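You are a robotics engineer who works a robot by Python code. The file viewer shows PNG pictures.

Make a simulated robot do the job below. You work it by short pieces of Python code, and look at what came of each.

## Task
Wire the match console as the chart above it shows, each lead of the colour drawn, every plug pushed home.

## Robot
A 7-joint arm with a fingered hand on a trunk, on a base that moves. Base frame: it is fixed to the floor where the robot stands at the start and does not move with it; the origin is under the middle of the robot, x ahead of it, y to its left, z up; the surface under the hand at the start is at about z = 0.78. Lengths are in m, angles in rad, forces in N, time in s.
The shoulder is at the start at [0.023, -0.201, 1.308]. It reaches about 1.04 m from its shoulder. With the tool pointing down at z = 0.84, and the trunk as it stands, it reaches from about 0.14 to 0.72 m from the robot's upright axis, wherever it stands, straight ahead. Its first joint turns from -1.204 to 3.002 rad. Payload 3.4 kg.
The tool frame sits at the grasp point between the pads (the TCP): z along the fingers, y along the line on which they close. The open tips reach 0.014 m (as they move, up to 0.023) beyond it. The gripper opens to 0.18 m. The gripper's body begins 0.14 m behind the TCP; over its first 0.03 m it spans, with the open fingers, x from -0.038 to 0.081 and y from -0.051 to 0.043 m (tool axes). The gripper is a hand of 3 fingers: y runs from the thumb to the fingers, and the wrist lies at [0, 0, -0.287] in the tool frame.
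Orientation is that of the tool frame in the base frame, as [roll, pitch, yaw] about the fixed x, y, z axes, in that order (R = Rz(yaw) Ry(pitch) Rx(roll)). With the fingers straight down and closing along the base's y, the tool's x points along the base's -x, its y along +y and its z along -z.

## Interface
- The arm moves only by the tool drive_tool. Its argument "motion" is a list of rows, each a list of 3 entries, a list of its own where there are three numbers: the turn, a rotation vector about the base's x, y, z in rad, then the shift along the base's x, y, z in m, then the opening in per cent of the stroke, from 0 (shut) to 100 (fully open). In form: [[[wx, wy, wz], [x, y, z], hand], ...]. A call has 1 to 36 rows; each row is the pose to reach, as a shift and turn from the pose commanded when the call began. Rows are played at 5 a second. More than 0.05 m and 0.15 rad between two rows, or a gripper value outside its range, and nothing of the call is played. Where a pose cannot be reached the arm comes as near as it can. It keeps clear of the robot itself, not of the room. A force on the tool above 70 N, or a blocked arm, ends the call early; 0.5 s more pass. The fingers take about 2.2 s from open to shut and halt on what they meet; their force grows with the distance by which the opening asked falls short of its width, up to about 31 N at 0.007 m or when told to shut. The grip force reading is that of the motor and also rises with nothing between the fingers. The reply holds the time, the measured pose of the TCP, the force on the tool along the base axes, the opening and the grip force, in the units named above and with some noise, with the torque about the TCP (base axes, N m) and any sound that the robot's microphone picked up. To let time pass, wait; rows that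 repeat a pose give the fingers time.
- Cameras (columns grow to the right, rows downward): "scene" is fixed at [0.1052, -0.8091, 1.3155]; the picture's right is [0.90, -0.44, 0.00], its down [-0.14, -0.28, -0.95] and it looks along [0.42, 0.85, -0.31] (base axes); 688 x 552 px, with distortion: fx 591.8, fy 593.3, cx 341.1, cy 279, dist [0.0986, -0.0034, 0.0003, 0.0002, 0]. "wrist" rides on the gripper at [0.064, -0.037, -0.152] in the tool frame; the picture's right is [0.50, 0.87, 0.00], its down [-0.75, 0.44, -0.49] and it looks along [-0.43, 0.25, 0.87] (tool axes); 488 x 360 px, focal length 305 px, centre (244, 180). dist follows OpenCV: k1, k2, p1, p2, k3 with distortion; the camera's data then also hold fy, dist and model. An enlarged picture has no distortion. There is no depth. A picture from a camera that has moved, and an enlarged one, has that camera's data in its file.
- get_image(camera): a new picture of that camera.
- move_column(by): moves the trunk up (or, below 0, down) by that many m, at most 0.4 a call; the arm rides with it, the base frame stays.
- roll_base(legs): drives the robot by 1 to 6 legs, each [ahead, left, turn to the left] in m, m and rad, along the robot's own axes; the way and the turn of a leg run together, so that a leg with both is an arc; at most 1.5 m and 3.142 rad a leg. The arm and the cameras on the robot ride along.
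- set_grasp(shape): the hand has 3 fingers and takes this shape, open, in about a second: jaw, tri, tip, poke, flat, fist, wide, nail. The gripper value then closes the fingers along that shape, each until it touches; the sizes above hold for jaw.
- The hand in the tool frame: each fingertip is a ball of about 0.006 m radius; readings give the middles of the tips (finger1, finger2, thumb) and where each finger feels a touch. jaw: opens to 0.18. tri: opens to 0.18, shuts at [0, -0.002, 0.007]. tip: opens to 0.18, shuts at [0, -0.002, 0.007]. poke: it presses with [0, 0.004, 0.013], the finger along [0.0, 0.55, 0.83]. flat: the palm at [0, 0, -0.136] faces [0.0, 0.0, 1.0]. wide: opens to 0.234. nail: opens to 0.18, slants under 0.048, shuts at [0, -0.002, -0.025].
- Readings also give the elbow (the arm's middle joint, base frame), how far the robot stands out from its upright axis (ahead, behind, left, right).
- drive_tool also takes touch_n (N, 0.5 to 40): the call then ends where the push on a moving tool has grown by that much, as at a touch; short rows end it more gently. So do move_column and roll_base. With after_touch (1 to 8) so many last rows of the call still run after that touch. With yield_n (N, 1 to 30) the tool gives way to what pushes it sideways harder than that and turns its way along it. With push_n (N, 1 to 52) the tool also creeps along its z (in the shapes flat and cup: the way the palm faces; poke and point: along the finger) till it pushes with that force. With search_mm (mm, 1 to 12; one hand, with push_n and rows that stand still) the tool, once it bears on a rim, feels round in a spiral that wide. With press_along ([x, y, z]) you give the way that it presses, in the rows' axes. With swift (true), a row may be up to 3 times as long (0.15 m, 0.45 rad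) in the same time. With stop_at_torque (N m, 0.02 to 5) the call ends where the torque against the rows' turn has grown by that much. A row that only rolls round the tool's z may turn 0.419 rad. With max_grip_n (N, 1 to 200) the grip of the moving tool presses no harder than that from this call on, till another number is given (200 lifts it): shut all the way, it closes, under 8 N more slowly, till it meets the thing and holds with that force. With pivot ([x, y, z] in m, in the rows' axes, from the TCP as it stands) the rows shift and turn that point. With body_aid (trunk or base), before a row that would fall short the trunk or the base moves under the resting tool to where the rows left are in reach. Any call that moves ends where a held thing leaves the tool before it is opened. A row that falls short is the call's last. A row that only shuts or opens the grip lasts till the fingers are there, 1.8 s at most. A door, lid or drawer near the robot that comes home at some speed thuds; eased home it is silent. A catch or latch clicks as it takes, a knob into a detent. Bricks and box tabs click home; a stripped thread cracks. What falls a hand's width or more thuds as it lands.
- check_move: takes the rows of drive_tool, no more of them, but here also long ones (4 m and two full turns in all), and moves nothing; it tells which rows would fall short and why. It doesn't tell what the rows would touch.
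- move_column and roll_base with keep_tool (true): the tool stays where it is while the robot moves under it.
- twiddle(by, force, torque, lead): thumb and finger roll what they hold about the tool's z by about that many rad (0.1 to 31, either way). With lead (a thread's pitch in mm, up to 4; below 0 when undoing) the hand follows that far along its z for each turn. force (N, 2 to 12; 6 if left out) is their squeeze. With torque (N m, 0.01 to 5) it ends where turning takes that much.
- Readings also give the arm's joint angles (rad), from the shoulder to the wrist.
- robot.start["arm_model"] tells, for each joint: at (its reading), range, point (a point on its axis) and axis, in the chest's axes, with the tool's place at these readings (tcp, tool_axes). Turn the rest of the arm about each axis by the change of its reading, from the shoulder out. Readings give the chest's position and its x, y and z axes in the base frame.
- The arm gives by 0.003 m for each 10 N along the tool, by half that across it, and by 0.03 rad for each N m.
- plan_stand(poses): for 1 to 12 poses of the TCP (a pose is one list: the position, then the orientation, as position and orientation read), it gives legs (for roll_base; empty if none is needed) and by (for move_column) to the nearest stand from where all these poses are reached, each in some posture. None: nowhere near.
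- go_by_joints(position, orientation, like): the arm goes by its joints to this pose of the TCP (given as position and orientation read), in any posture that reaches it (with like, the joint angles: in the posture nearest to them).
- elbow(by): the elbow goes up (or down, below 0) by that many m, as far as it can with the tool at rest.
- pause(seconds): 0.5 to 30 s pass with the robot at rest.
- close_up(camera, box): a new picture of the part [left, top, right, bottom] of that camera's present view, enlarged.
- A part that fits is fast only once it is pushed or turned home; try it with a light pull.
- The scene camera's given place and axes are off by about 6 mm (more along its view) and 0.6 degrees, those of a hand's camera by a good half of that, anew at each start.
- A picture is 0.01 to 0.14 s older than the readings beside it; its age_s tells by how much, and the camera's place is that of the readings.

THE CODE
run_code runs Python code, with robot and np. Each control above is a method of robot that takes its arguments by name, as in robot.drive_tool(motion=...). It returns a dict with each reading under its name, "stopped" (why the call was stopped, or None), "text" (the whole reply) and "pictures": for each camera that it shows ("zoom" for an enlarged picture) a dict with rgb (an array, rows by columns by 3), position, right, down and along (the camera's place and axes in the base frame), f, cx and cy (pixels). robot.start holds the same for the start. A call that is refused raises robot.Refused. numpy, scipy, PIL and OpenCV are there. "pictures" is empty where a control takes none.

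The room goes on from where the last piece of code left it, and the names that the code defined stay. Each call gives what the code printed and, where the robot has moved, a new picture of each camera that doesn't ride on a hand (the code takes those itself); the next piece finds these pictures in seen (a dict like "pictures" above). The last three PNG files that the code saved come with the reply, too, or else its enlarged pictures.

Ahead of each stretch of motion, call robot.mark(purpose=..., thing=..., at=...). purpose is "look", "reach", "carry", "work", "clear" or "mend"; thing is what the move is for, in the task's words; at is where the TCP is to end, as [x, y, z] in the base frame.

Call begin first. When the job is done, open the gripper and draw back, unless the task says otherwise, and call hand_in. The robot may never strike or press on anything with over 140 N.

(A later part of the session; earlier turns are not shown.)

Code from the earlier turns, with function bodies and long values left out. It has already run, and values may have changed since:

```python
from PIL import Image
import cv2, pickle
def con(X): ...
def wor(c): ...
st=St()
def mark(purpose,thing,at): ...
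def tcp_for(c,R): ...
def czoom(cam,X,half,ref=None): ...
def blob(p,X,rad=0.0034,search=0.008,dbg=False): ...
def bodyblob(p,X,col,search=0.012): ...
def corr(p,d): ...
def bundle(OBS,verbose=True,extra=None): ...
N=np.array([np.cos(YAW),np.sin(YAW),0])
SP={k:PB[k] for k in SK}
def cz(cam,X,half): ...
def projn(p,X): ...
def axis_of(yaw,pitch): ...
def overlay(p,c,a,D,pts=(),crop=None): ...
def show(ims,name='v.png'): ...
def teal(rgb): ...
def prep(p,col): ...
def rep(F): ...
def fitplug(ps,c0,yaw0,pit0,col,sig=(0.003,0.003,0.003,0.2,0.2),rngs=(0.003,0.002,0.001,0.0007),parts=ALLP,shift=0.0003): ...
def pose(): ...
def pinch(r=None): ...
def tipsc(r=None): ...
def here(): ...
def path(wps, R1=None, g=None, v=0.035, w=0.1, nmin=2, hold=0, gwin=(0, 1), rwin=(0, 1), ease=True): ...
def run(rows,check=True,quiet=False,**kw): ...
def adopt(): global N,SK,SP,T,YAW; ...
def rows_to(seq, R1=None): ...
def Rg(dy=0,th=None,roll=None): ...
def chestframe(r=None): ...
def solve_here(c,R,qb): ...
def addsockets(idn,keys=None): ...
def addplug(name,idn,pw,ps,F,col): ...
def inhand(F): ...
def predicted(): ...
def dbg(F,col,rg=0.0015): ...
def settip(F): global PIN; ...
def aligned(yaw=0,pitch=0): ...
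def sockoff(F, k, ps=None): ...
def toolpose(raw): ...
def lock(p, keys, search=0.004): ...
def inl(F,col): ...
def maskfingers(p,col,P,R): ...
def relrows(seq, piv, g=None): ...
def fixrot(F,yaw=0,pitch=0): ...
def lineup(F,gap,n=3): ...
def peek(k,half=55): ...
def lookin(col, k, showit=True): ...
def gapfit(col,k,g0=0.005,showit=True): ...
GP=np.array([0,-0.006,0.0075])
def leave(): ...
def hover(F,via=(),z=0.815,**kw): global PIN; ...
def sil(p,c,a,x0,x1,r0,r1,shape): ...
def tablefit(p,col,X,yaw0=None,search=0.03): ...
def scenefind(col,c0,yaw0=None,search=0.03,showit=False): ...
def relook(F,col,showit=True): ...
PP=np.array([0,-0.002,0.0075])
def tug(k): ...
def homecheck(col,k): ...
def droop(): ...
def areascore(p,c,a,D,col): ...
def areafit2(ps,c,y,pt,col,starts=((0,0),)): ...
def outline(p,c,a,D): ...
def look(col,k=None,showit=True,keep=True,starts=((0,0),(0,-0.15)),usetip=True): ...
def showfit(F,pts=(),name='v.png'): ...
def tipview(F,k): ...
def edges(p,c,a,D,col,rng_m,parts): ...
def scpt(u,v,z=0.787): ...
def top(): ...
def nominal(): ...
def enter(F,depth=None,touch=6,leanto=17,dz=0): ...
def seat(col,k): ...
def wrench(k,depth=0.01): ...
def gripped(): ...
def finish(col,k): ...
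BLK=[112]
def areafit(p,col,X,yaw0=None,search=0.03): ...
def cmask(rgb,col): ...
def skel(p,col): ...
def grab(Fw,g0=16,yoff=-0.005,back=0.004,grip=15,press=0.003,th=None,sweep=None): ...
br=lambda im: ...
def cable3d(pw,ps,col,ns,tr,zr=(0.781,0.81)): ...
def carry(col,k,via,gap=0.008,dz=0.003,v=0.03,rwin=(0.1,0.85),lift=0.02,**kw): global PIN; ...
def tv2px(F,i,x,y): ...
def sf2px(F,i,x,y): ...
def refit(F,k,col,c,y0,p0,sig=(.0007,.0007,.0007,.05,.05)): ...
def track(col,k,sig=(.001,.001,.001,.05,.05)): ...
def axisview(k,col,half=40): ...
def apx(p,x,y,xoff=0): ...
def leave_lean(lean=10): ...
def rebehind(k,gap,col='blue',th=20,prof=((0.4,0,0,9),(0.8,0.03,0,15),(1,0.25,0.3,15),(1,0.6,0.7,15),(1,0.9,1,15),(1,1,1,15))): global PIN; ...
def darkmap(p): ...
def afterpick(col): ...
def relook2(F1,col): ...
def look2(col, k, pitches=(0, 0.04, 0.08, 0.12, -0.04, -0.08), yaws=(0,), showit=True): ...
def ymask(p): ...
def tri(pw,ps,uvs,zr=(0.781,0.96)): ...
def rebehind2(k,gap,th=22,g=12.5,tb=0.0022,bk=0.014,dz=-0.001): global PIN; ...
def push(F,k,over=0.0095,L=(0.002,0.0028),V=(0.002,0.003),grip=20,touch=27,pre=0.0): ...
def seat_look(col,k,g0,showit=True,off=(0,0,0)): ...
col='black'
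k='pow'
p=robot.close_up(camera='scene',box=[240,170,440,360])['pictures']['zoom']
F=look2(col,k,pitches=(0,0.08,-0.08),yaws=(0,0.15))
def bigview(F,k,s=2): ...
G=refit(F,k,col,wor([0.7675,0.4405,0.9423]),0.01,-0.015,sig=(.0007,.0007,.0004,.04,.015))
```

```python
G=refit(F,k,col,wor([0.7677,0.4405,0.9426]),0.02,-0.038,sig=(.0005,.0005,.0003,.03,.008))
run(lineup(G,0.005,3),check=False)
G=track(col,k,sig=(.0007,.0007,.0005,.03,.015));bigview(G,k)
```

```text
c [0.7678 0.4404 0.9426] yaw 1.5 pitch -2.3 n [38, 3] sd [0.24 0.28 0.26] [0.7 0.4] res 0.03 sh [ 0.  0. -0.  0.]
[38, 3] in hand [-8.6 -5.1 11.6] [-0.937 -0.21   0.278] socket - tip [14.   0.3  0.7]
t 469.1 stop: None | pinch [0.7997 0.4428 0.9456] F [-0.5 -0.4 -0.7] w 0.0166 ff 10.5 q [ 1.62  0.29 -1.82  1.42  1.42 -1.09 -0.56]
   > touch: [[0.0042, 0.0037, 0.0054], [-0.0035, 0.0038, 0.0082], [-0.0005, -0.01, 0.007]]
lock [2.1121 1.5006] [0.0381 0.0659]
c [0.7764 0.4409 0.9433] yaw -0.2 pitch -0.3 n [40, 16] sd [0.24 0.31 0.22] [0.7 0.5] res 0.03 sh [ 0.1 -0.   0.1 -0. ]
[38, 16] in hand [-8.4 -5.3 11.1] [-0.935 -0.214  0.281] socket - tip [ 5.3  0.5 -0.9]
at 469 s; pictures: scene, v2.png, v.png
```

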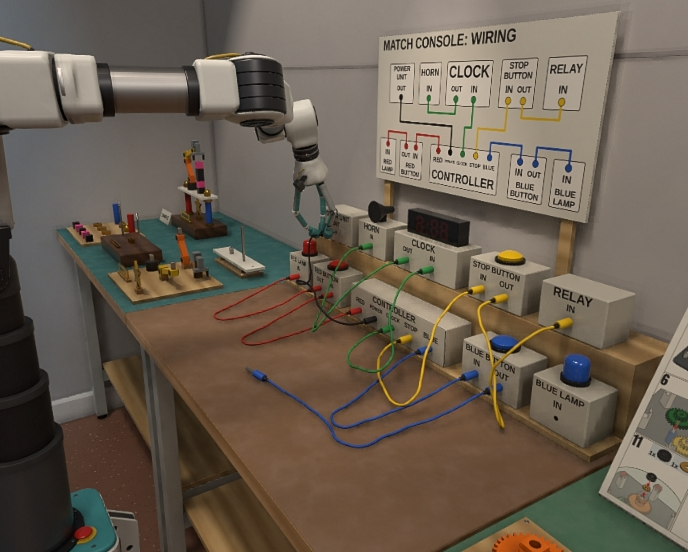

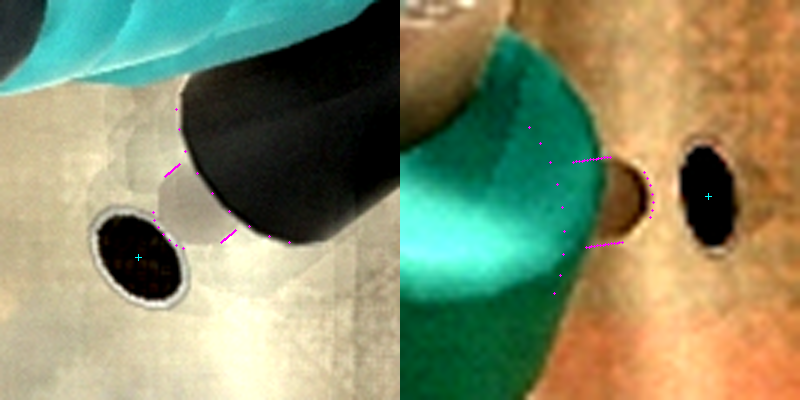

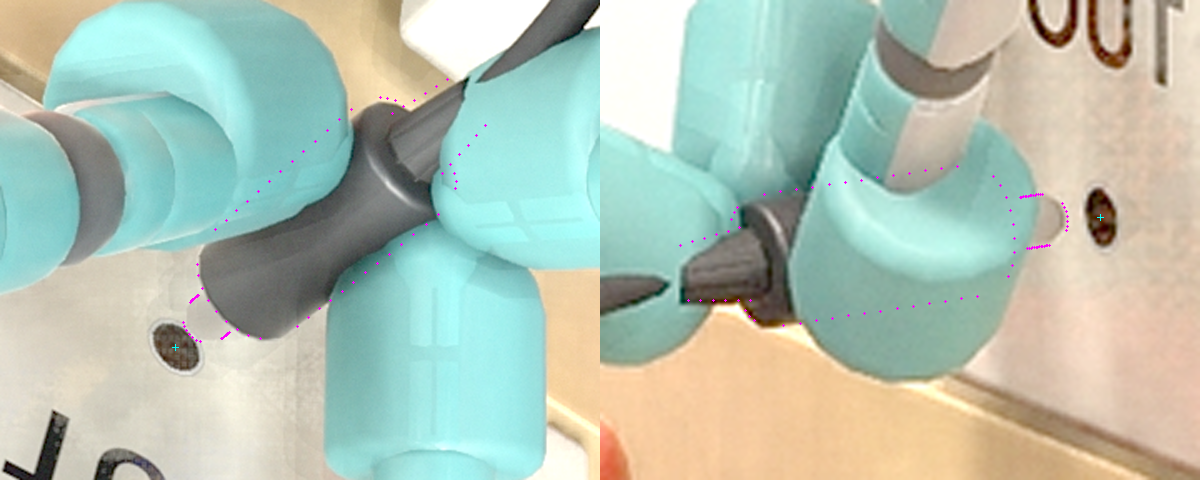

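```python
mark('work','black lead plug into the power unit OUT socket',SP[k]-0.022*N)
d=G['d'];Z3=[0,0,0]
seq=[([x,d[1]*f,d[2]*f],Z3,0) for x,f in ((0.0015,0.7),(0.0035,1),(0.006,1),(0.0085,1),(0.011,1),(0.0128,1),(0.0128,1))]
run(relrows(seq,np.zeros(3)),check=False,touch_n=8);st.W=wrench(k,0.004);axisview(k,col)
```

```text
t 470.9 stop: None | pinch [0.8105 0.4436 0.9436] F [-5.9 -0.7  0.4] w 0.0156 ff 15.2 q [ 1.61  0.26 -1.81  1.36  1.44 -1.09 -0.6 ]
   > touch: [[0.0041, 0.0046, 0.0068], [-0.0023, 0.0045, 0.008], [-0.0019, -0.0101, 0.0071]]
F [-5.9 -0.7  0.4] M at socket [ 0.001 -0.017  0.015]
at 471 s; pictures: scene, v.png
```

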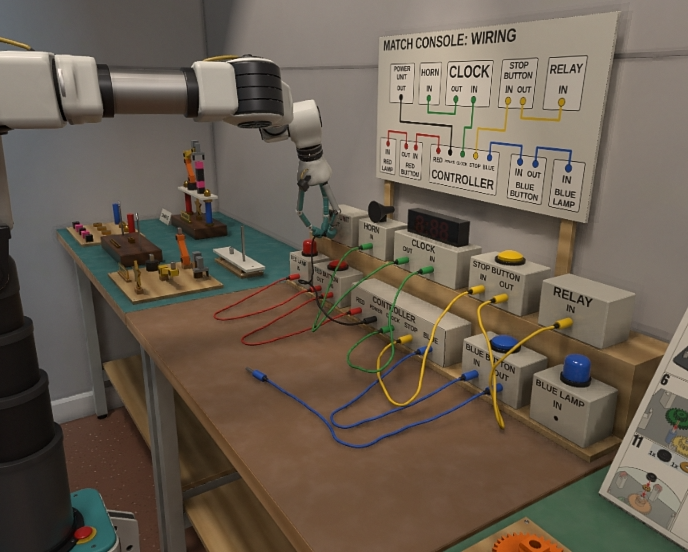

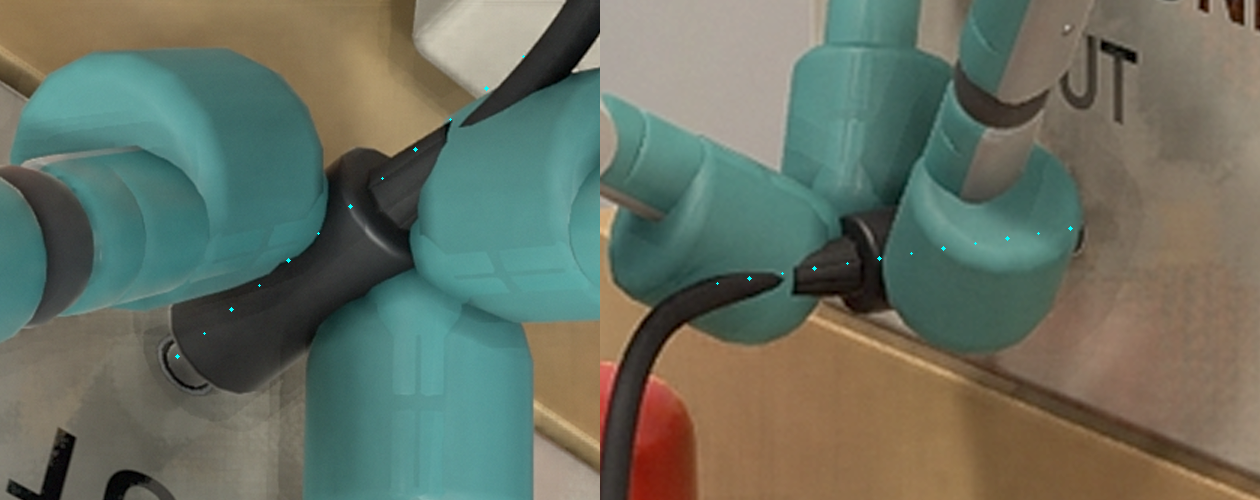

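```python
seq=[([x,-0.00005*x*1000,0.00006*x*1000],Z3,0) for x in (0.0025,0.005,0.0075,0.0095,0.0105,0.0105,0.0105)]
r=run(relrows(seq,np.zeros(3)),check=False,touch_n=14,max_grip_n=20);st.W=wrench(k,0.004);axisview(k,col);print('snap' in r['text'])
```

```text
t 472.5 stop: None | pinch [0.8182 0.4433 0.9446] F [-14.9  -2.3   0.2] w 0.0156 ff 19.9 q [ 1.62  0.24 -1.83  1.31  1.48 -1.09 -0.64]
   > mean force: [-13.51, -5.45, 0.42]
   > touch: [[0.0054, 0.0053, 0.0055], [-0.0003, 0.004, 0.0081], [0.0002, -0.0093, 0.0071]]
   > heard: snap
F [-14.1  -3.8   0.4] M at socket [-0.019 -0.031  0.114]
True
at 473 s; pictures: scene, v.png
```

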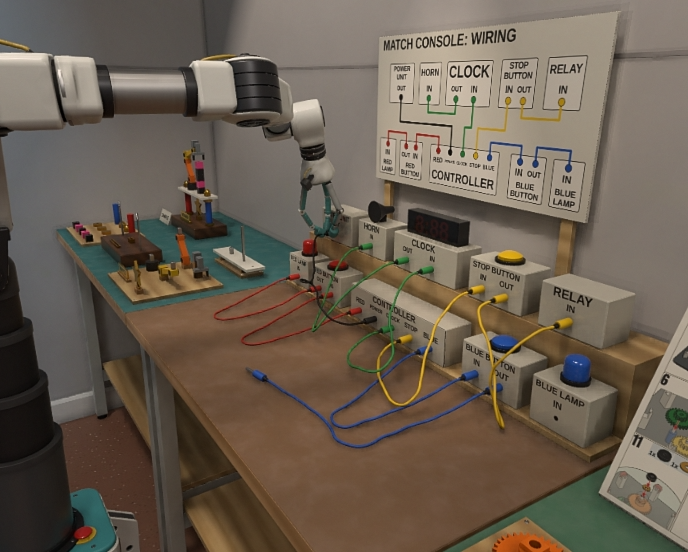

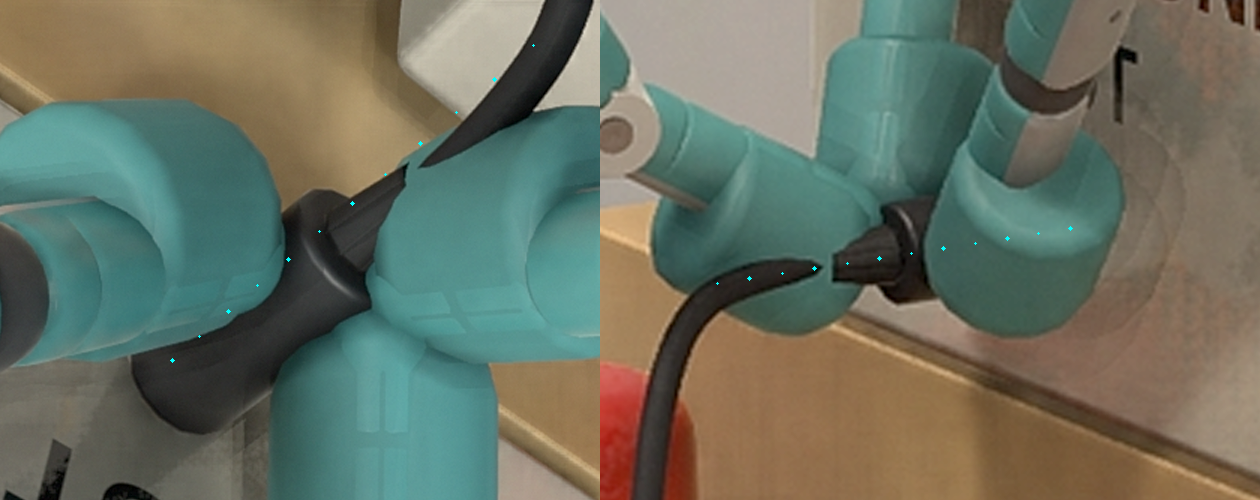

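```python
mark('work','light pull on the black plug',SP[k]-0.024*N)
d=np.array([-0.0072,0.0,-0.0006])
run(relrows([(d*0.45,Z3,0),(d*0.85,Z3,0)]+[(d,Z3,0)]*2,np.zeros(3)),check=False);wrench(k,0.004)
mark('clear','black lead plug',SP[k]-0.045*N+[0,0,0.03])
run(leave_lean(8),check=False);homecheck(col,k);axisview(k,col);top()
```

```text
t 473.4 stop: None | pinch [0.8166 0.4428 0.944 ] F [-1.7 -1.5  0.7] w 0.0155 ff 20.4 q [ 1.63  0.26 -1.83  1.34  1.46 -1.08 -0.61]
   > touch: [[0.0035, 0.0049, 0.0058], [-0.001, 0.0043, 0.0086], [0.0001, -0.0091, 0.0067]]
F [-1.7 -1.5  0.7] M at socket [-0.012  0.018  0.031]
t 474.6 stop: None | pinch [0.8041 0.4441 0.9555] F [-0.  -0.3  0.4] w 0.0326 ff 0.2 q [ 1.64  0.34 -1.89  1.56  1.21 -1.02 -0.38]
pow gap -0.8 +- 0.3 8
at 475 s; pictures: scene, v.png, top.png
```

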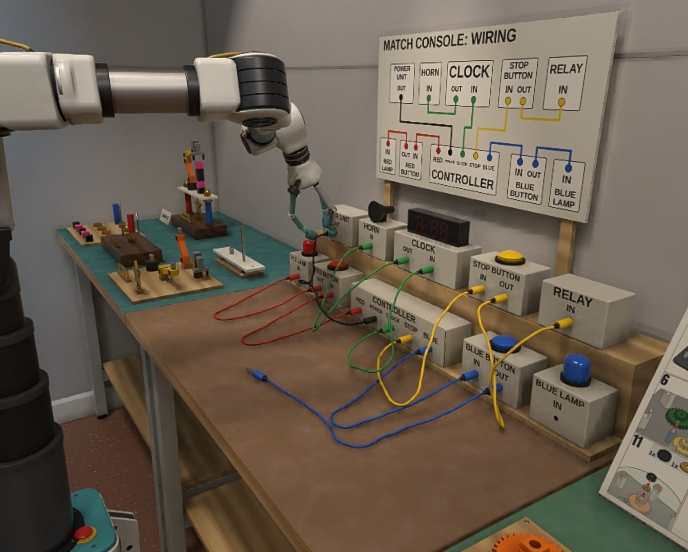

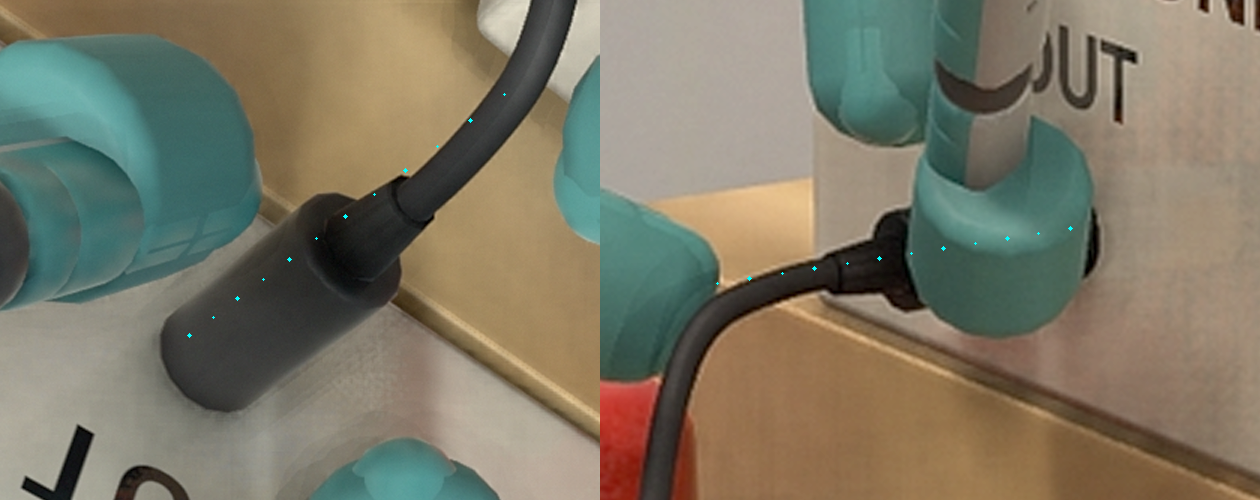

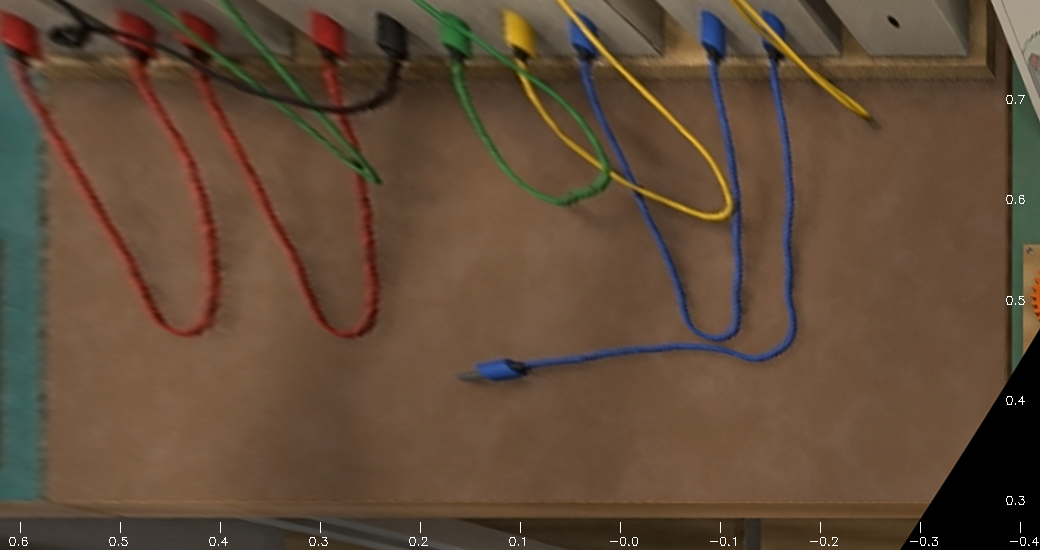

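```python
col='blue';k='bl'
F1=scenefind('blue',[0.428,0.115],np.radians(100),search=0.015,showit=True);print(con(F1['c']),np.degrees(F1['yaw']))
PIN=GP.copy()
for dn in (0.0,0.04):
  q0=np.array(st.r['joint angles']);print('dn',dn)
  for c,y,th in (([0.66,0.42,1.02],25,14),([0.52,0.115+0.3,0.92],70,12),(con(F1['c'])+[0,0.3,0.04],100,12),(con(F1['c'])+[0,0.3,0],100,12),([0.45,0.0+0.3,0.95],70,12),([0.5,-0.15+0.3,1.02],30,12),([0.56,-0.29+0.3,0.93],0,12),([0.69,-0.307+0.3,0.8175],0,5),([0.70,-0.307+0.3,0.8175],0,22)):
    q,e,el=solve_here(np.array(c)+[dn,0,0],Rg(np.radians(y),np.radians(th)),q0);print(np.round(c,2),y,q.round(2),'%.4f'%e,el.round(2));q0=q
```

```text
c [0.4289 0.1134 0.787 ] yaw 100.6 pitch -0.8 n [72] sd [0.17 0.39 0.19] [0.4 0.3] res 0.05 sh [0. 0.]
  area score 0.75 inl [72] edge-area (mm) [0.  0.6 0. ] -1.0 deg
[0.4289 0.1134 0.787 ] 100.55537940935884
dn 0.0
[0.66 0.42 1.02] 25 [ 1.75  0.53 -1.74  1.82  1.59 -1.19 -0.68] 0.0000 [0.42 0.05 1.34]
[0.52 0.42 0.92] 70 [ 1.64  0.63 -1.83  2.1   1.54 -1.11 -1.31] 0.0000 [0.4  0.01 1.29]
[0.43 0.41 0.83] 100 [ 1.51  0.6  -1.98  2.19  1.4  -1.05 -1.7 ] 0.0000 [0.4  0.02 1.25]
[0.43 0.41 0.79] 100 [ 1.45  0.58 -2.02  2.13  1.33 -1.   -1.71] 0.0000 [0.4  0.03 1.22]
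[0.45 0.3  0.95] 70 [ 1.73  1.   -1.87  2.41  1.56 -1.16 -1.39] 0.0000 [ 0.3  -0.1   1.31]
[0.5  0.15 1.02] 30 [ 1.86  1.34 -1.8   2.35  1.65 -1.31 -1.06] 0.0000 [ 0.19 -0.16  1.31]
[0.56 0.01 0.93] 0 [ 1.72  1.41 -1.92  2.08  1.44 -1.13 -0.85] 0.0000 [ 0.17 -0.16  1.29]
[ 0.69 -0.01  0.82] 0 [ 1.48  0.92 -1.88  1.36  1.6  -1.07 -1.11] 0.0000 [ 0.33 -0.07  1.25]
[ 0.7  -0.01  0.82] 0 [ 1.4   1.13 -1.85  1.57  1.48 -0.68 -1.04] 0.0000 [ 0.26 -0.12  1.24]
dn 0.04
[0.66 0.42 1.02] 25 [ 1.72  0.47 -1.71  1.66  1.61 -1.21 -0.79] 0.0000 [0.43 0.07 1.33]
[0.52 0.42 0.92] 70 [ 1.61  0.6  -1.79  1.97  1.59 -1.15 -1.42] 0.0000 [0.41 0.02 1.28]
[0.43 0.41 0.83] 100 [ 1.49  0.58 -1.91  2.07  1.47 -1.08 -1.82] 0.0000 [0.41 0.03 1.24]
[0.43 0.41 0.79] 100 [ 1.42  0.56 -1.95  2.01  1.41 -1.04 -1.83] 0.0000 [0.41 0.03 1.22]
[0.45 0.3  0.95] 70 [ 1.69  0.96 -1.82  2.28  1.61 -1.19 -1.47] 0.0000 [ 0.32 -0.08  1.3 ]
[0.5  0.15 1.02] 30 [ 1.81  1.26 -1.76  2.22  1.66 -1.31 -1.11] 0.0000 [ 0.22 -0.14  1.31]
[0.56 0.01 0.93] 0 [ 1.67  1.31 -1.86  1.95  1.48 -1.13 -0.89] 0.0000 [ 0.2  -0.15  1.29]
[ 0.69 -0.01  0.82] 0 [ 1.44  0.8  -1.8   1.14  1.64 -1.11 -1.22] 0.0000 [ 0.36 -0.04  1.24]
[ 0.7  -0.01  0.82] 0 [ 1.36  1.02 -1.76  1.4   1.55 -0.73 -1.14] 0.0000 [ 0.29 -0.1   1.23]
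at 475 s; pictures: v.png
```

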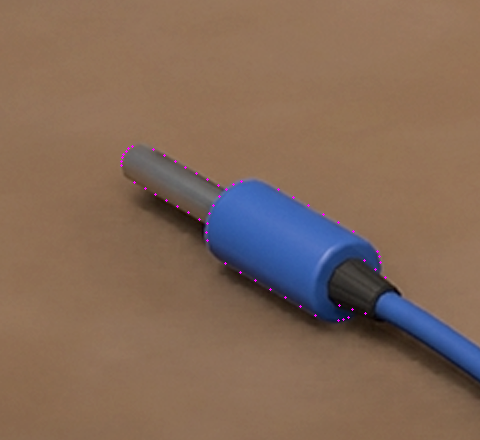

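```python
mark('reach','blue lead, second plug',F1['c'])
PIN=GP.copy();h=here()
run(path([h+[-0.012,0,0.035],[0.66,0.435,1.0],[0.50,0.425,0.93]],Rg(np.radians(78),np.radians(12)),g=18,rwin=(0.25,1.0)))
r=robot.roll_base(legs=[[-0.004,-0.30,0]]);st.r=r;print(r['stopped'],r['robot x, y, heading'],here())
hover(F1,via=[],rwin=(0,0.7))
Fw=relook(F1,col)
```

```text
t 478.5 stop: None | pinch [0.5004 0.4224 0.9298] F [ 0.3 -0.2 -0.6] w 0.0318 ff 0.1 q [ 1.68  0.59 -1.88  2.12  1.6  -1.09 -1.41]
None [0.0238, 0.1079, 0.136] [0.4995 0.1246 0.9294]
t 483.3 stop: None | pinch [0.4294 0.1095 0.8157] F [ 0.5 -0.3  0.2] w 0.0318 ff 0.0 q [ 1.52  0.56 -2.05  2.17  1.33 -1.03 -1.66]
c [0.4276 0.1134 0.787 ] yaw 101.5 pitch -0.4 n [40] sd [0.1 0.2 0.2] [0.5 0.5] res 0.07 sh [0. 0.]
  area score 0.97 inl [55] edge-area (mm) [ 0.5 -0.5 -0. ] -0.9 deg
wrist - scene (mm) [-1.2 -0.  -0.1]
at 483 s; pictures: scene, v.png
```

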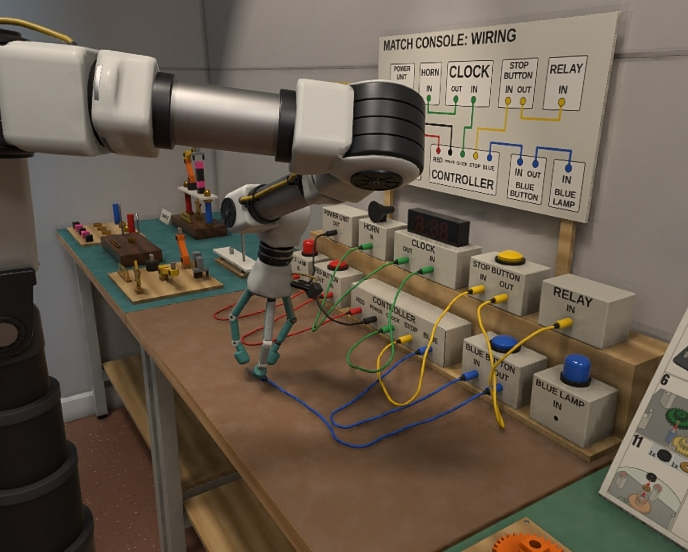

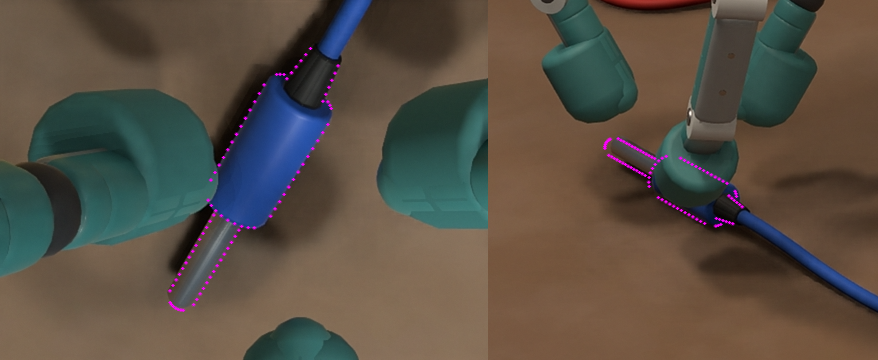

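```python
Fw['yaw']-=0.01
grab(Fw,back=0.0035,th=np.radians(12));gripped()
f=np.array(st.r['fingertips'])
if f[0,0]>0.0075: st.ch=np.array([-0.007,-0.005,0.0105]);st.ah=np.array([-0.939,-0.276,0.21])
else: st.ch=np.array([-0.0035,-0.0038,0.0095]);st.ah=np.array([-0.99,0.0,0.13])
st.ah/=np.linalg.norm(st.ah)
mark('carry','blue lead, second plug to the blue lamp IN socket',SP[k]-0.055*N)
PIN=st.ch+st.ah*0.044;h=here()
rows=path([h+[0,0,0.025],[0.47,0.06,0.94],[0.54,-0.11,1.06],[0.575,-0.26,1.03],[0.61,-0.31,0.90],[0.665,-0.308,0.832]],aligned(),v=0.032,rwin=(0.08,0.6));print(len(rows))
run(rows);top()
w=robot.get_image(camera='wrist')['pictures']['wrist'];Image.fromarray(cv2.resize(br(w['rgb']),None,fx=2,fy=2,interpolation=cv2.INTER_CUBIC)).save('w.png')
F=look2(col,None,pitches=(0,0.06,-0.06,0.12))
```

```text
t 486.2 stop: None | pinch [0.4286 0.1095 0.7861] F [-0.6 -1.3  7.6] w 0.0201 ff 14.9 q [ 1.46  0.55 -2.05  2.11  1.34 -0.98 -1.73]
   > mean force: [0.14, -0.96, 6.19]
   > touch: [[0.0048, 0.0031, 0.005], [-0.0035, 0.002, 0.0075], [-0.0003, -0.0121, 0.0069]]
[[-0.0086 -0.0121  0.0026]
 [-0.0094 -0.0031  0.0046]
 [ 0.0096 -0.0019  0.    ]]
tips [[5.6, 5.3, 4.2], [-3.6, 4.6, 3.9], [-0.7, -14.7, 5.6]]
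34
t 494.0 stop: None | pinch [ 0.6659 -0.3082  0.8308] F [-0.3 -0.4  0.2] w 0.0198 ff 10.0 q [ 1.63  1.14 -2.07  1.7   1.55 -0.93 -0.98]
   > touch: [[0.0064, 0.0007, 0.0085], [-0.0074, 0.0009, 0.0102], [-0.0001, -0.0117, 0.0076]]
  start 0.00 0.00 -> [ 0.6227 -0.3087  0.8325] yaw -1.0 pitch 1.6 [24, 4]
  start 0.00 0.06 -> [ 0.6231 -0.3069  0.8311] yaw 0.9 pitch 0.5 [13, 5]
  start 0.00 -0.06 -> [ 0.6231 -0.3088  0.8313] yaw -2.2 pitch 0.2 [28, 1]
  start 0.00 0.12 -> [ 0.623  -0.3078  0.8315] yaw 1.7 pitch 6.8 [18, 4]
c [ 0.6227 -0.3087  0.8325] yaw -1.0 pitch 1.6 n [19, 2] sd [0.87 0.75 0.85] [0.8 0.9] res 0.04 sh [0.9 0.6 0.1 0.1]
in hand [-4.  -5.6  8.4] [-0.994 -0.007  0.105] lean 6.0
at 494 s; pictures: scene, top.png, w.png, v.png
```

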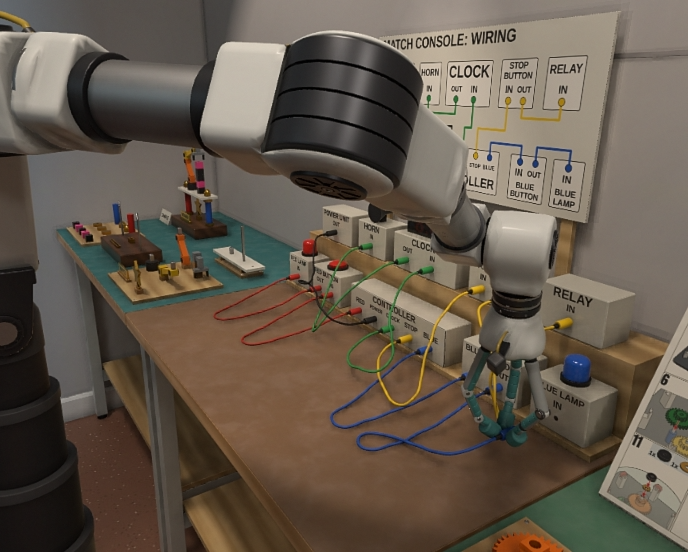

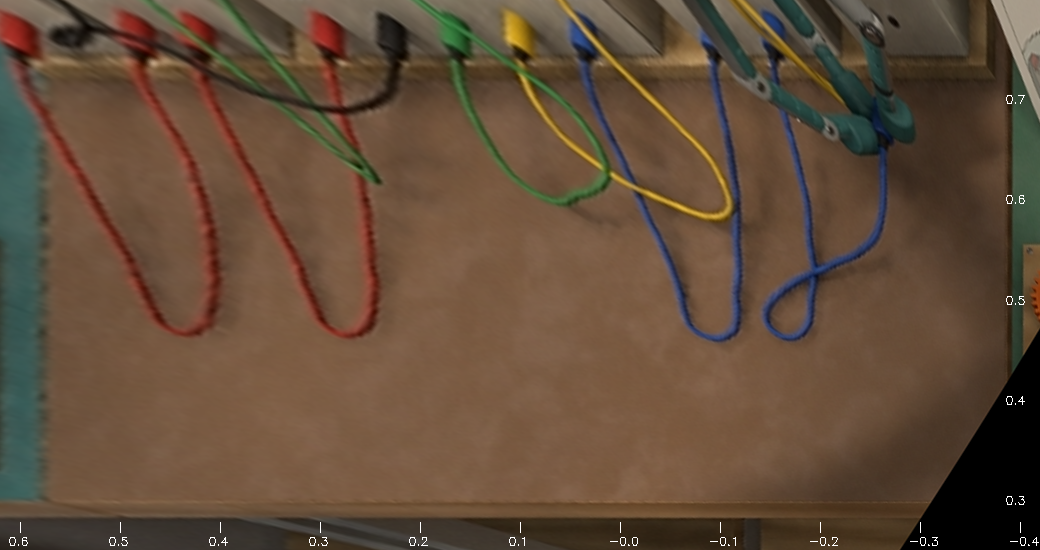

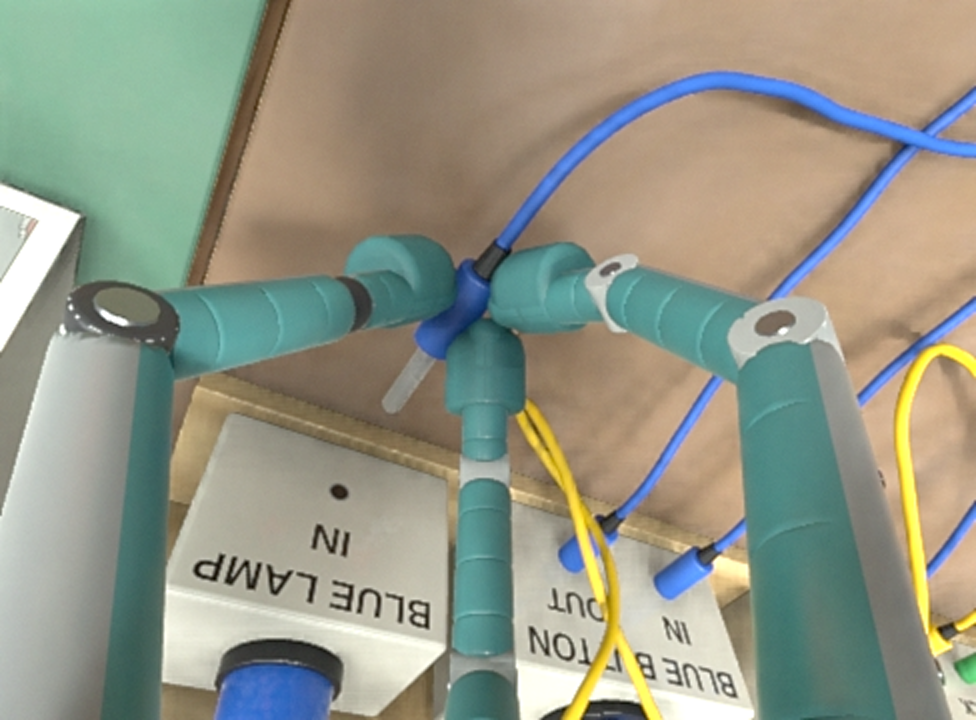

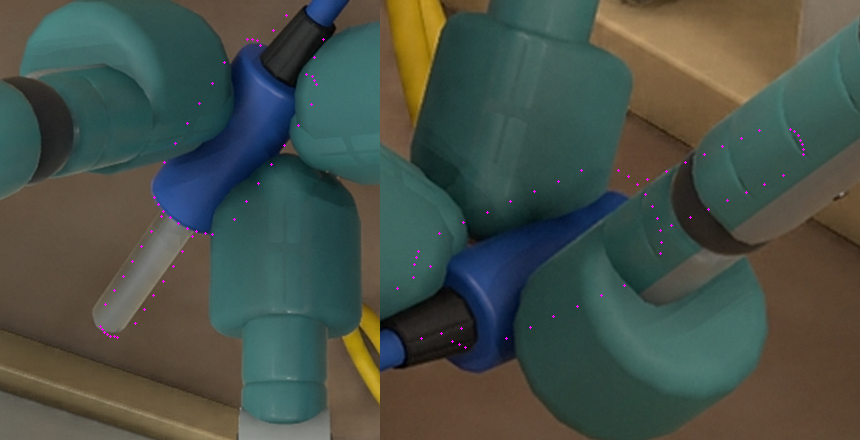

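```python
def multifit(F,k,col,cs,ys,pts,shift=None,show_=True):
    best=None;shift=np.array([.0008,.0008,.0003,.0003]) if shift is None else shift
    for c in cs:
      for y in ys:
        for p in pts:
            G=fitplug(F['ps'],c,y,p,col,sig=(.0015,.0015,.0015,.05,.05),shift=shift,rngs=(0.0015,0.001,0.0007));G['inl']=inl(G,col);G['sc']=G['inl'][0]+2*G['inl'][1]
            print(' ',con(c).round(4),y,p,'->',con(G['c']).round(4),'yaw %.1f pitch %.1f'%(np.degrees(G['yaw']),np.degrees(G['pitch'])),G['inl'],G['sh'].round(1))
            if best is None or G['sc']>best['sc']: best=G
    G=best;G['P']=F['P']+G['ps'][0]['position']-F['ps'][0]['position'];G['R']=F['R'];st.ch=G['R'].T@(G['c']-G['P']);st.ah=G['R'].T@G['a']
    G['d']=con(SP[k]-G['tip']);print('in hand',(st.ch*1000).round(1),st.ah.round(3),'lean %.1f'%np.degrees(np.arcsin(st.ah[2])),'socket - tip',(G['d']*1000).round(1))
    if show_: bigview(G,k)
    return G
G=multifit(F,k,col,[wor([0.6238,-0.3085,0.8295]),wor([0.6245,-0.308,0.8285])],(-0.04,),(0.0,0.04,0.08))
```

```text
[ 0.6238 -0.3085  0.8295] -0.04 0.0 -> [ 0.6233 -0.3076  0.8303] yaw -3.3 pitch 1.3 [45, 2] [ 0.5 -0.7  0.1 -0.1]
  [ 0.6238 -0.3085  0.8295] -0.04 0.04 -> [ 0.6235 -0.3074  0.8299] yaw -3.5 pitch 1.8 [46, 1] [ 0.6 -0.7  0.1 -0.1]
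  [ 0.6238 -0.3085  0.8295] -0.04 0.08 -> [ 0.6242 -0.3079  0.8299] yaw -3.5 pitch 1.9 [46, 2] [-0.2 -0.4 -0.  -0. ]
  [ 0.6245 -0.308   0.8285] -0.04 0.0 -> [ 0.6242 -0.3078  0.829 ] yaw -3.1 pitch 0.6 [36, 3] [-0.1 -0.9  0.  -0.1]
  [ 0.6245 -0.308   0.8285] -0.04 0.04 -> [ 0.6246 -0.3079  0.8288] yaw -3.6 pitch 2.2 [46, 3] [-0.4 -0.8 -0.  -0.1]
  [ 0.6245 -0.308   0.8285] -0.04 0.08 -> [ 0.6241 -0.3072  0.8291] yaw -3.6 pitch 2.4 [45, 2] [ 0.5 -0.7  0.1 -0. ]
in hand [-5.7 -4.6 12. ] [-0.995 -0.051  0.089] lean 5.1 socket - tip [ 63.1   3.9 -13. ]
at 494 s; pictures: v.png
```

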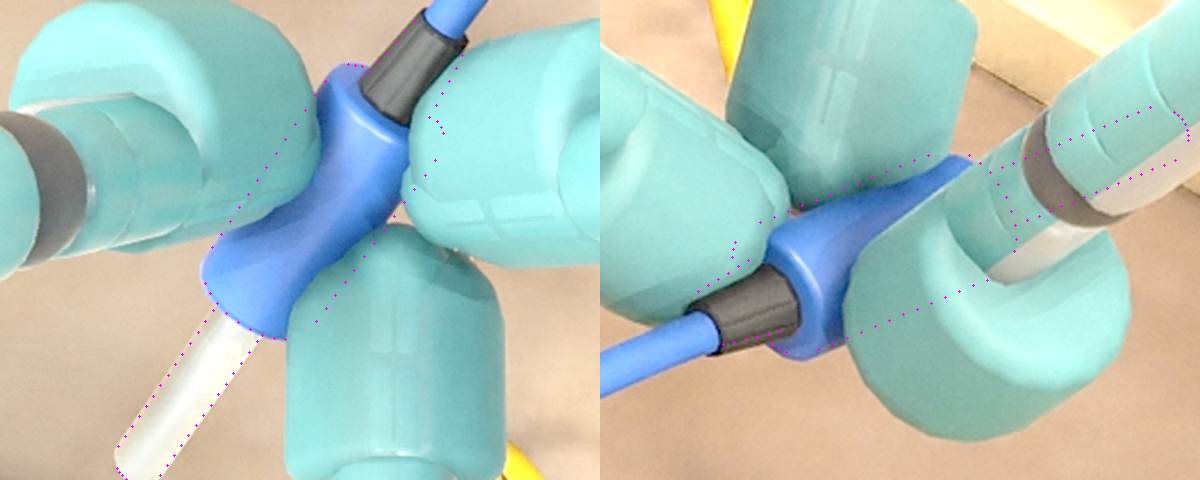

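```python
carry(col,k,[],gap=0.0075,dz=0.0005,v=0.018,lift=0)
F=look2(col,k,pitches=(0,0.04,-0.04),showit=False);bigview(F,k);tipview(F,k)
```

```text
t 495.4 stop: None | pinch [ 0.7238 -0.3055  0.8166] F [ 0.4  0.1 -0.8] w 0.0198 ff 10.7 q [ 1.58  0.95 -2.03  1.4   1.74 -0.98 -1.21]
   > touch: [[0.0068, 0.0004, 0.0075], [-0.0074, 0.0013, 0.0097], [0.0006, -0.0122, 0.0066]]
lock [ 0.5 -1.6] None
  start 0.00 0.00 -> [ 0.6781 -0.3071  0.8196] yaw 0.2 pitch -0.7 [48, 1]
  start 0.00 0.04 -> [ 0.6782 -0.3071  0.8195] yaw 0.2 pitch -0.6 [48, 1]
  start 0.00 -0.04 -> [ 0.6781 -0.3071  0.8196] yaw 0.2 pitch -0.8 [48, 1]
c [ 0.6781 -0.3071  0.8196] yaw 0.2 pitch -0.7 n [48, 2] sd [0.43 0.31 0.63] [0.4 0.6] res 0.03 sh [-0. -0. -0. -0.]
in hand [-5.5 -4.9 11.6] [-0.994 -0.05   0.095] lean 5.4
socket - tip (mm) [ 9.4  0.2 -1.6]
at 495 s; pictures: scene, v.png, v2.png
```

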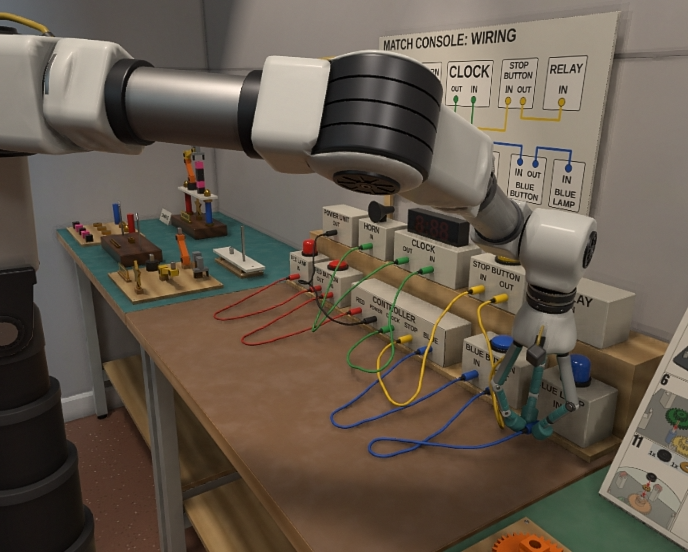

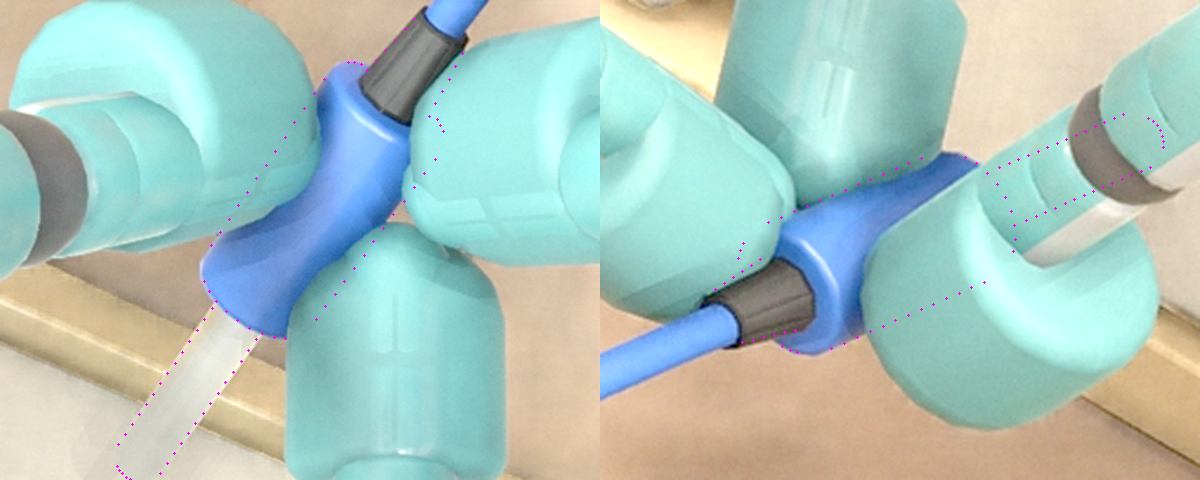

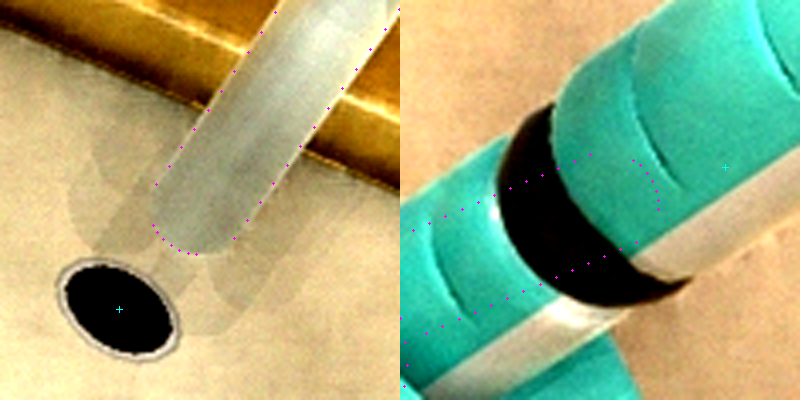

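```python
mark('work','blue lead plug into the blue lamp IN socket',SP[k]-0.036*N)
r=enter(F,dz=0.0002,leanto=14);wrench(k);Fi=lookin(col,k)
```

```text
t 498.0 stop: stopped in row 8: the force on the tool changed by as much as was asked; the commanded pose now lies on the row's line, as far along as the tool got | pinch [ 0.7446 -0.3074  0.8226] F [-1.9  0.8  1.2] w 0.0205 ff 15.0 q [ 1.55  1.01 -2.03  1.49  1.59 -0.81 -1.13]
   > touch: [[0.0069, 0.0002, 0.0077], [-0.0069, 0.0009, 0.0124], [-0.0001, -0.0102, 0.0054]]
   > stopped in row 8: the force on the tool changed by as much as was asked; the commanded pose now lies on the row's line, as far along as the tool got
F [-1.9  0.8  1.2] M at socket [ 0.007  0.06  -0.057]
c [ 0.6995 -0.3069  0.8174] yaw -1.2 pitch -0.2 n [9, 0] sd [1.18 0.45 0.49] [1.2 1.6] res 0.03 sh [ 0.5  0.5 -0.  -0. ]
gap to face 18.0 mm in hand [-3.6 -5.3 11.1] lean 13.8
at 498 s; pictures: scene, v.png
```

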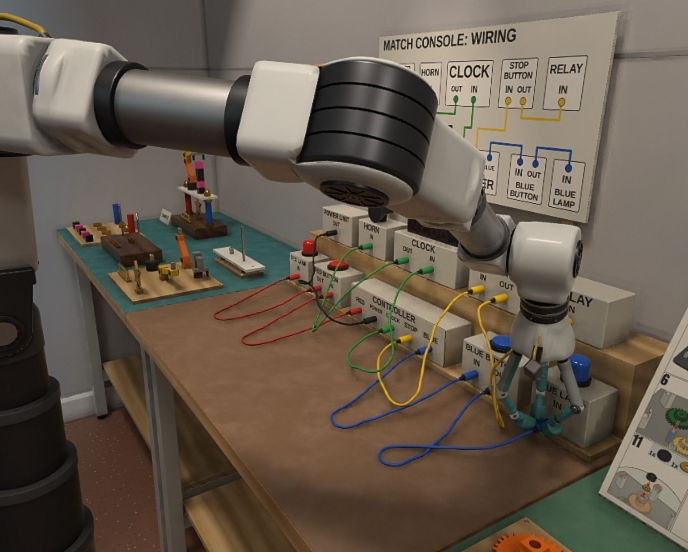

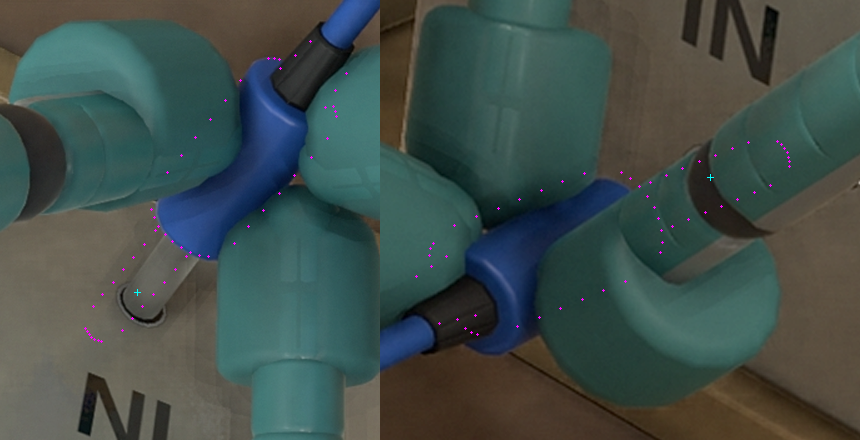

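```python
rebehind2(k,0.018,g=14,tb=0.0012,bk=0.016,dz=-0.002);F=seat_look(col,k,0.018);bigview(F,k)
```

```text
t 500.4 stop: None | pinch [ 0.6692 -0.3048  0.8153] F [ 0.3 -0.2 -0.4] w 0.0245 ff 0.0 q [ 1.52  1.12 -2.1   1.75  1.05 -0.74 -0.64]
c [ 0.6984 -0.3068  0.8168] yaw -0.3 pitch 0.5 n [31, 4] sd [0.88 0.61 0.62] [0.5 1.1] res 0.02 sh [-0.5 -0.8 -0.  -0.1]
gap 19.1 [31, 4] sleeve - tips (mm) [11.  -1.1  2.3]
at 500 s; pictures: scene, v.png
```

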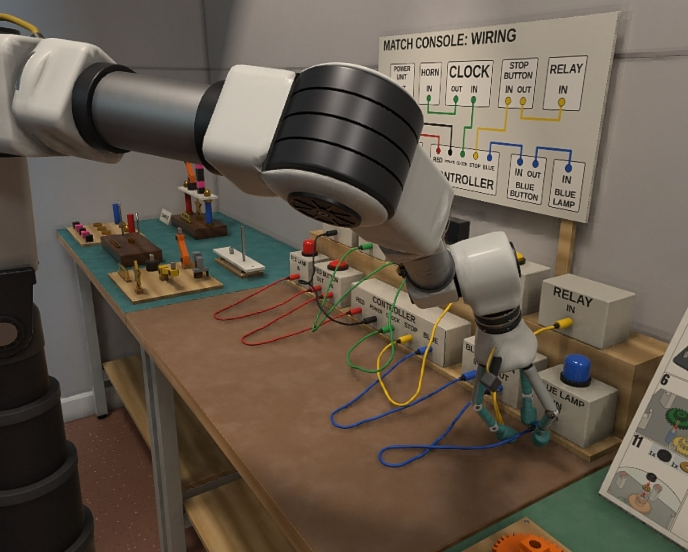

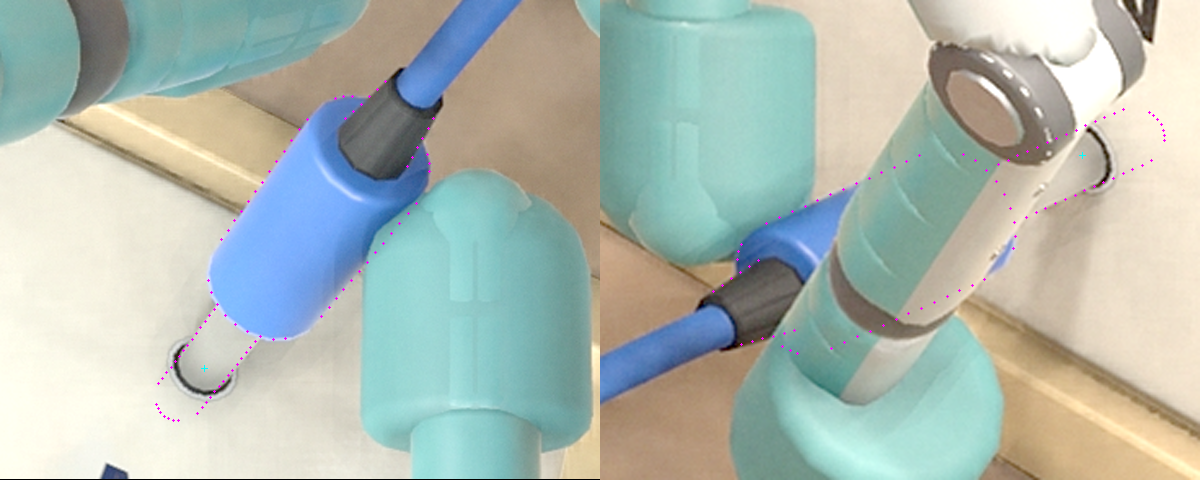

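```python
zs=[]
for i in range(4):
    P,R=toolpose(robot.get_image(camera='wrist')['pictures']['wrist']);zs.append((P+R@PP)[2])
print(np.round(zs,4))
F['off'][2]=min(0.8165-np.mean(zs)-0.0008,0.001);print(F['off'])
ok=push(F,k,over=0.008,L=(0.0012,0.0016),V=(0.002,0.003));print(ok);homecheck(col,k);axisview(k,col)
```

```text
[0.8148 0.8148 0.8148 0.8148]
[ 0.011  -0.0011  0.0009]
t 503.8 stop: None | pinch [ 0.6952 -0.3073  0.8166] F [-27.4   0.3   1.2] w 0.0111 ff 20.1 q [ 1.55  1.04 -2.11  1.64  1.16 -0.74 -0.7 ]
   > touch: [-, [0.0036, 0.0031, 0.0069], [-0.001, -0.0054, 0.0063]]
   > heard: snap
[-36.8666  -7.125    1.4464]
F [-27.4   0.3   1.2] M at socket [ 0.04   0.064 -0.063]
True
bl gap -0.4 +- 0.4 3
at 504 s; pictures: scene, v.png
```

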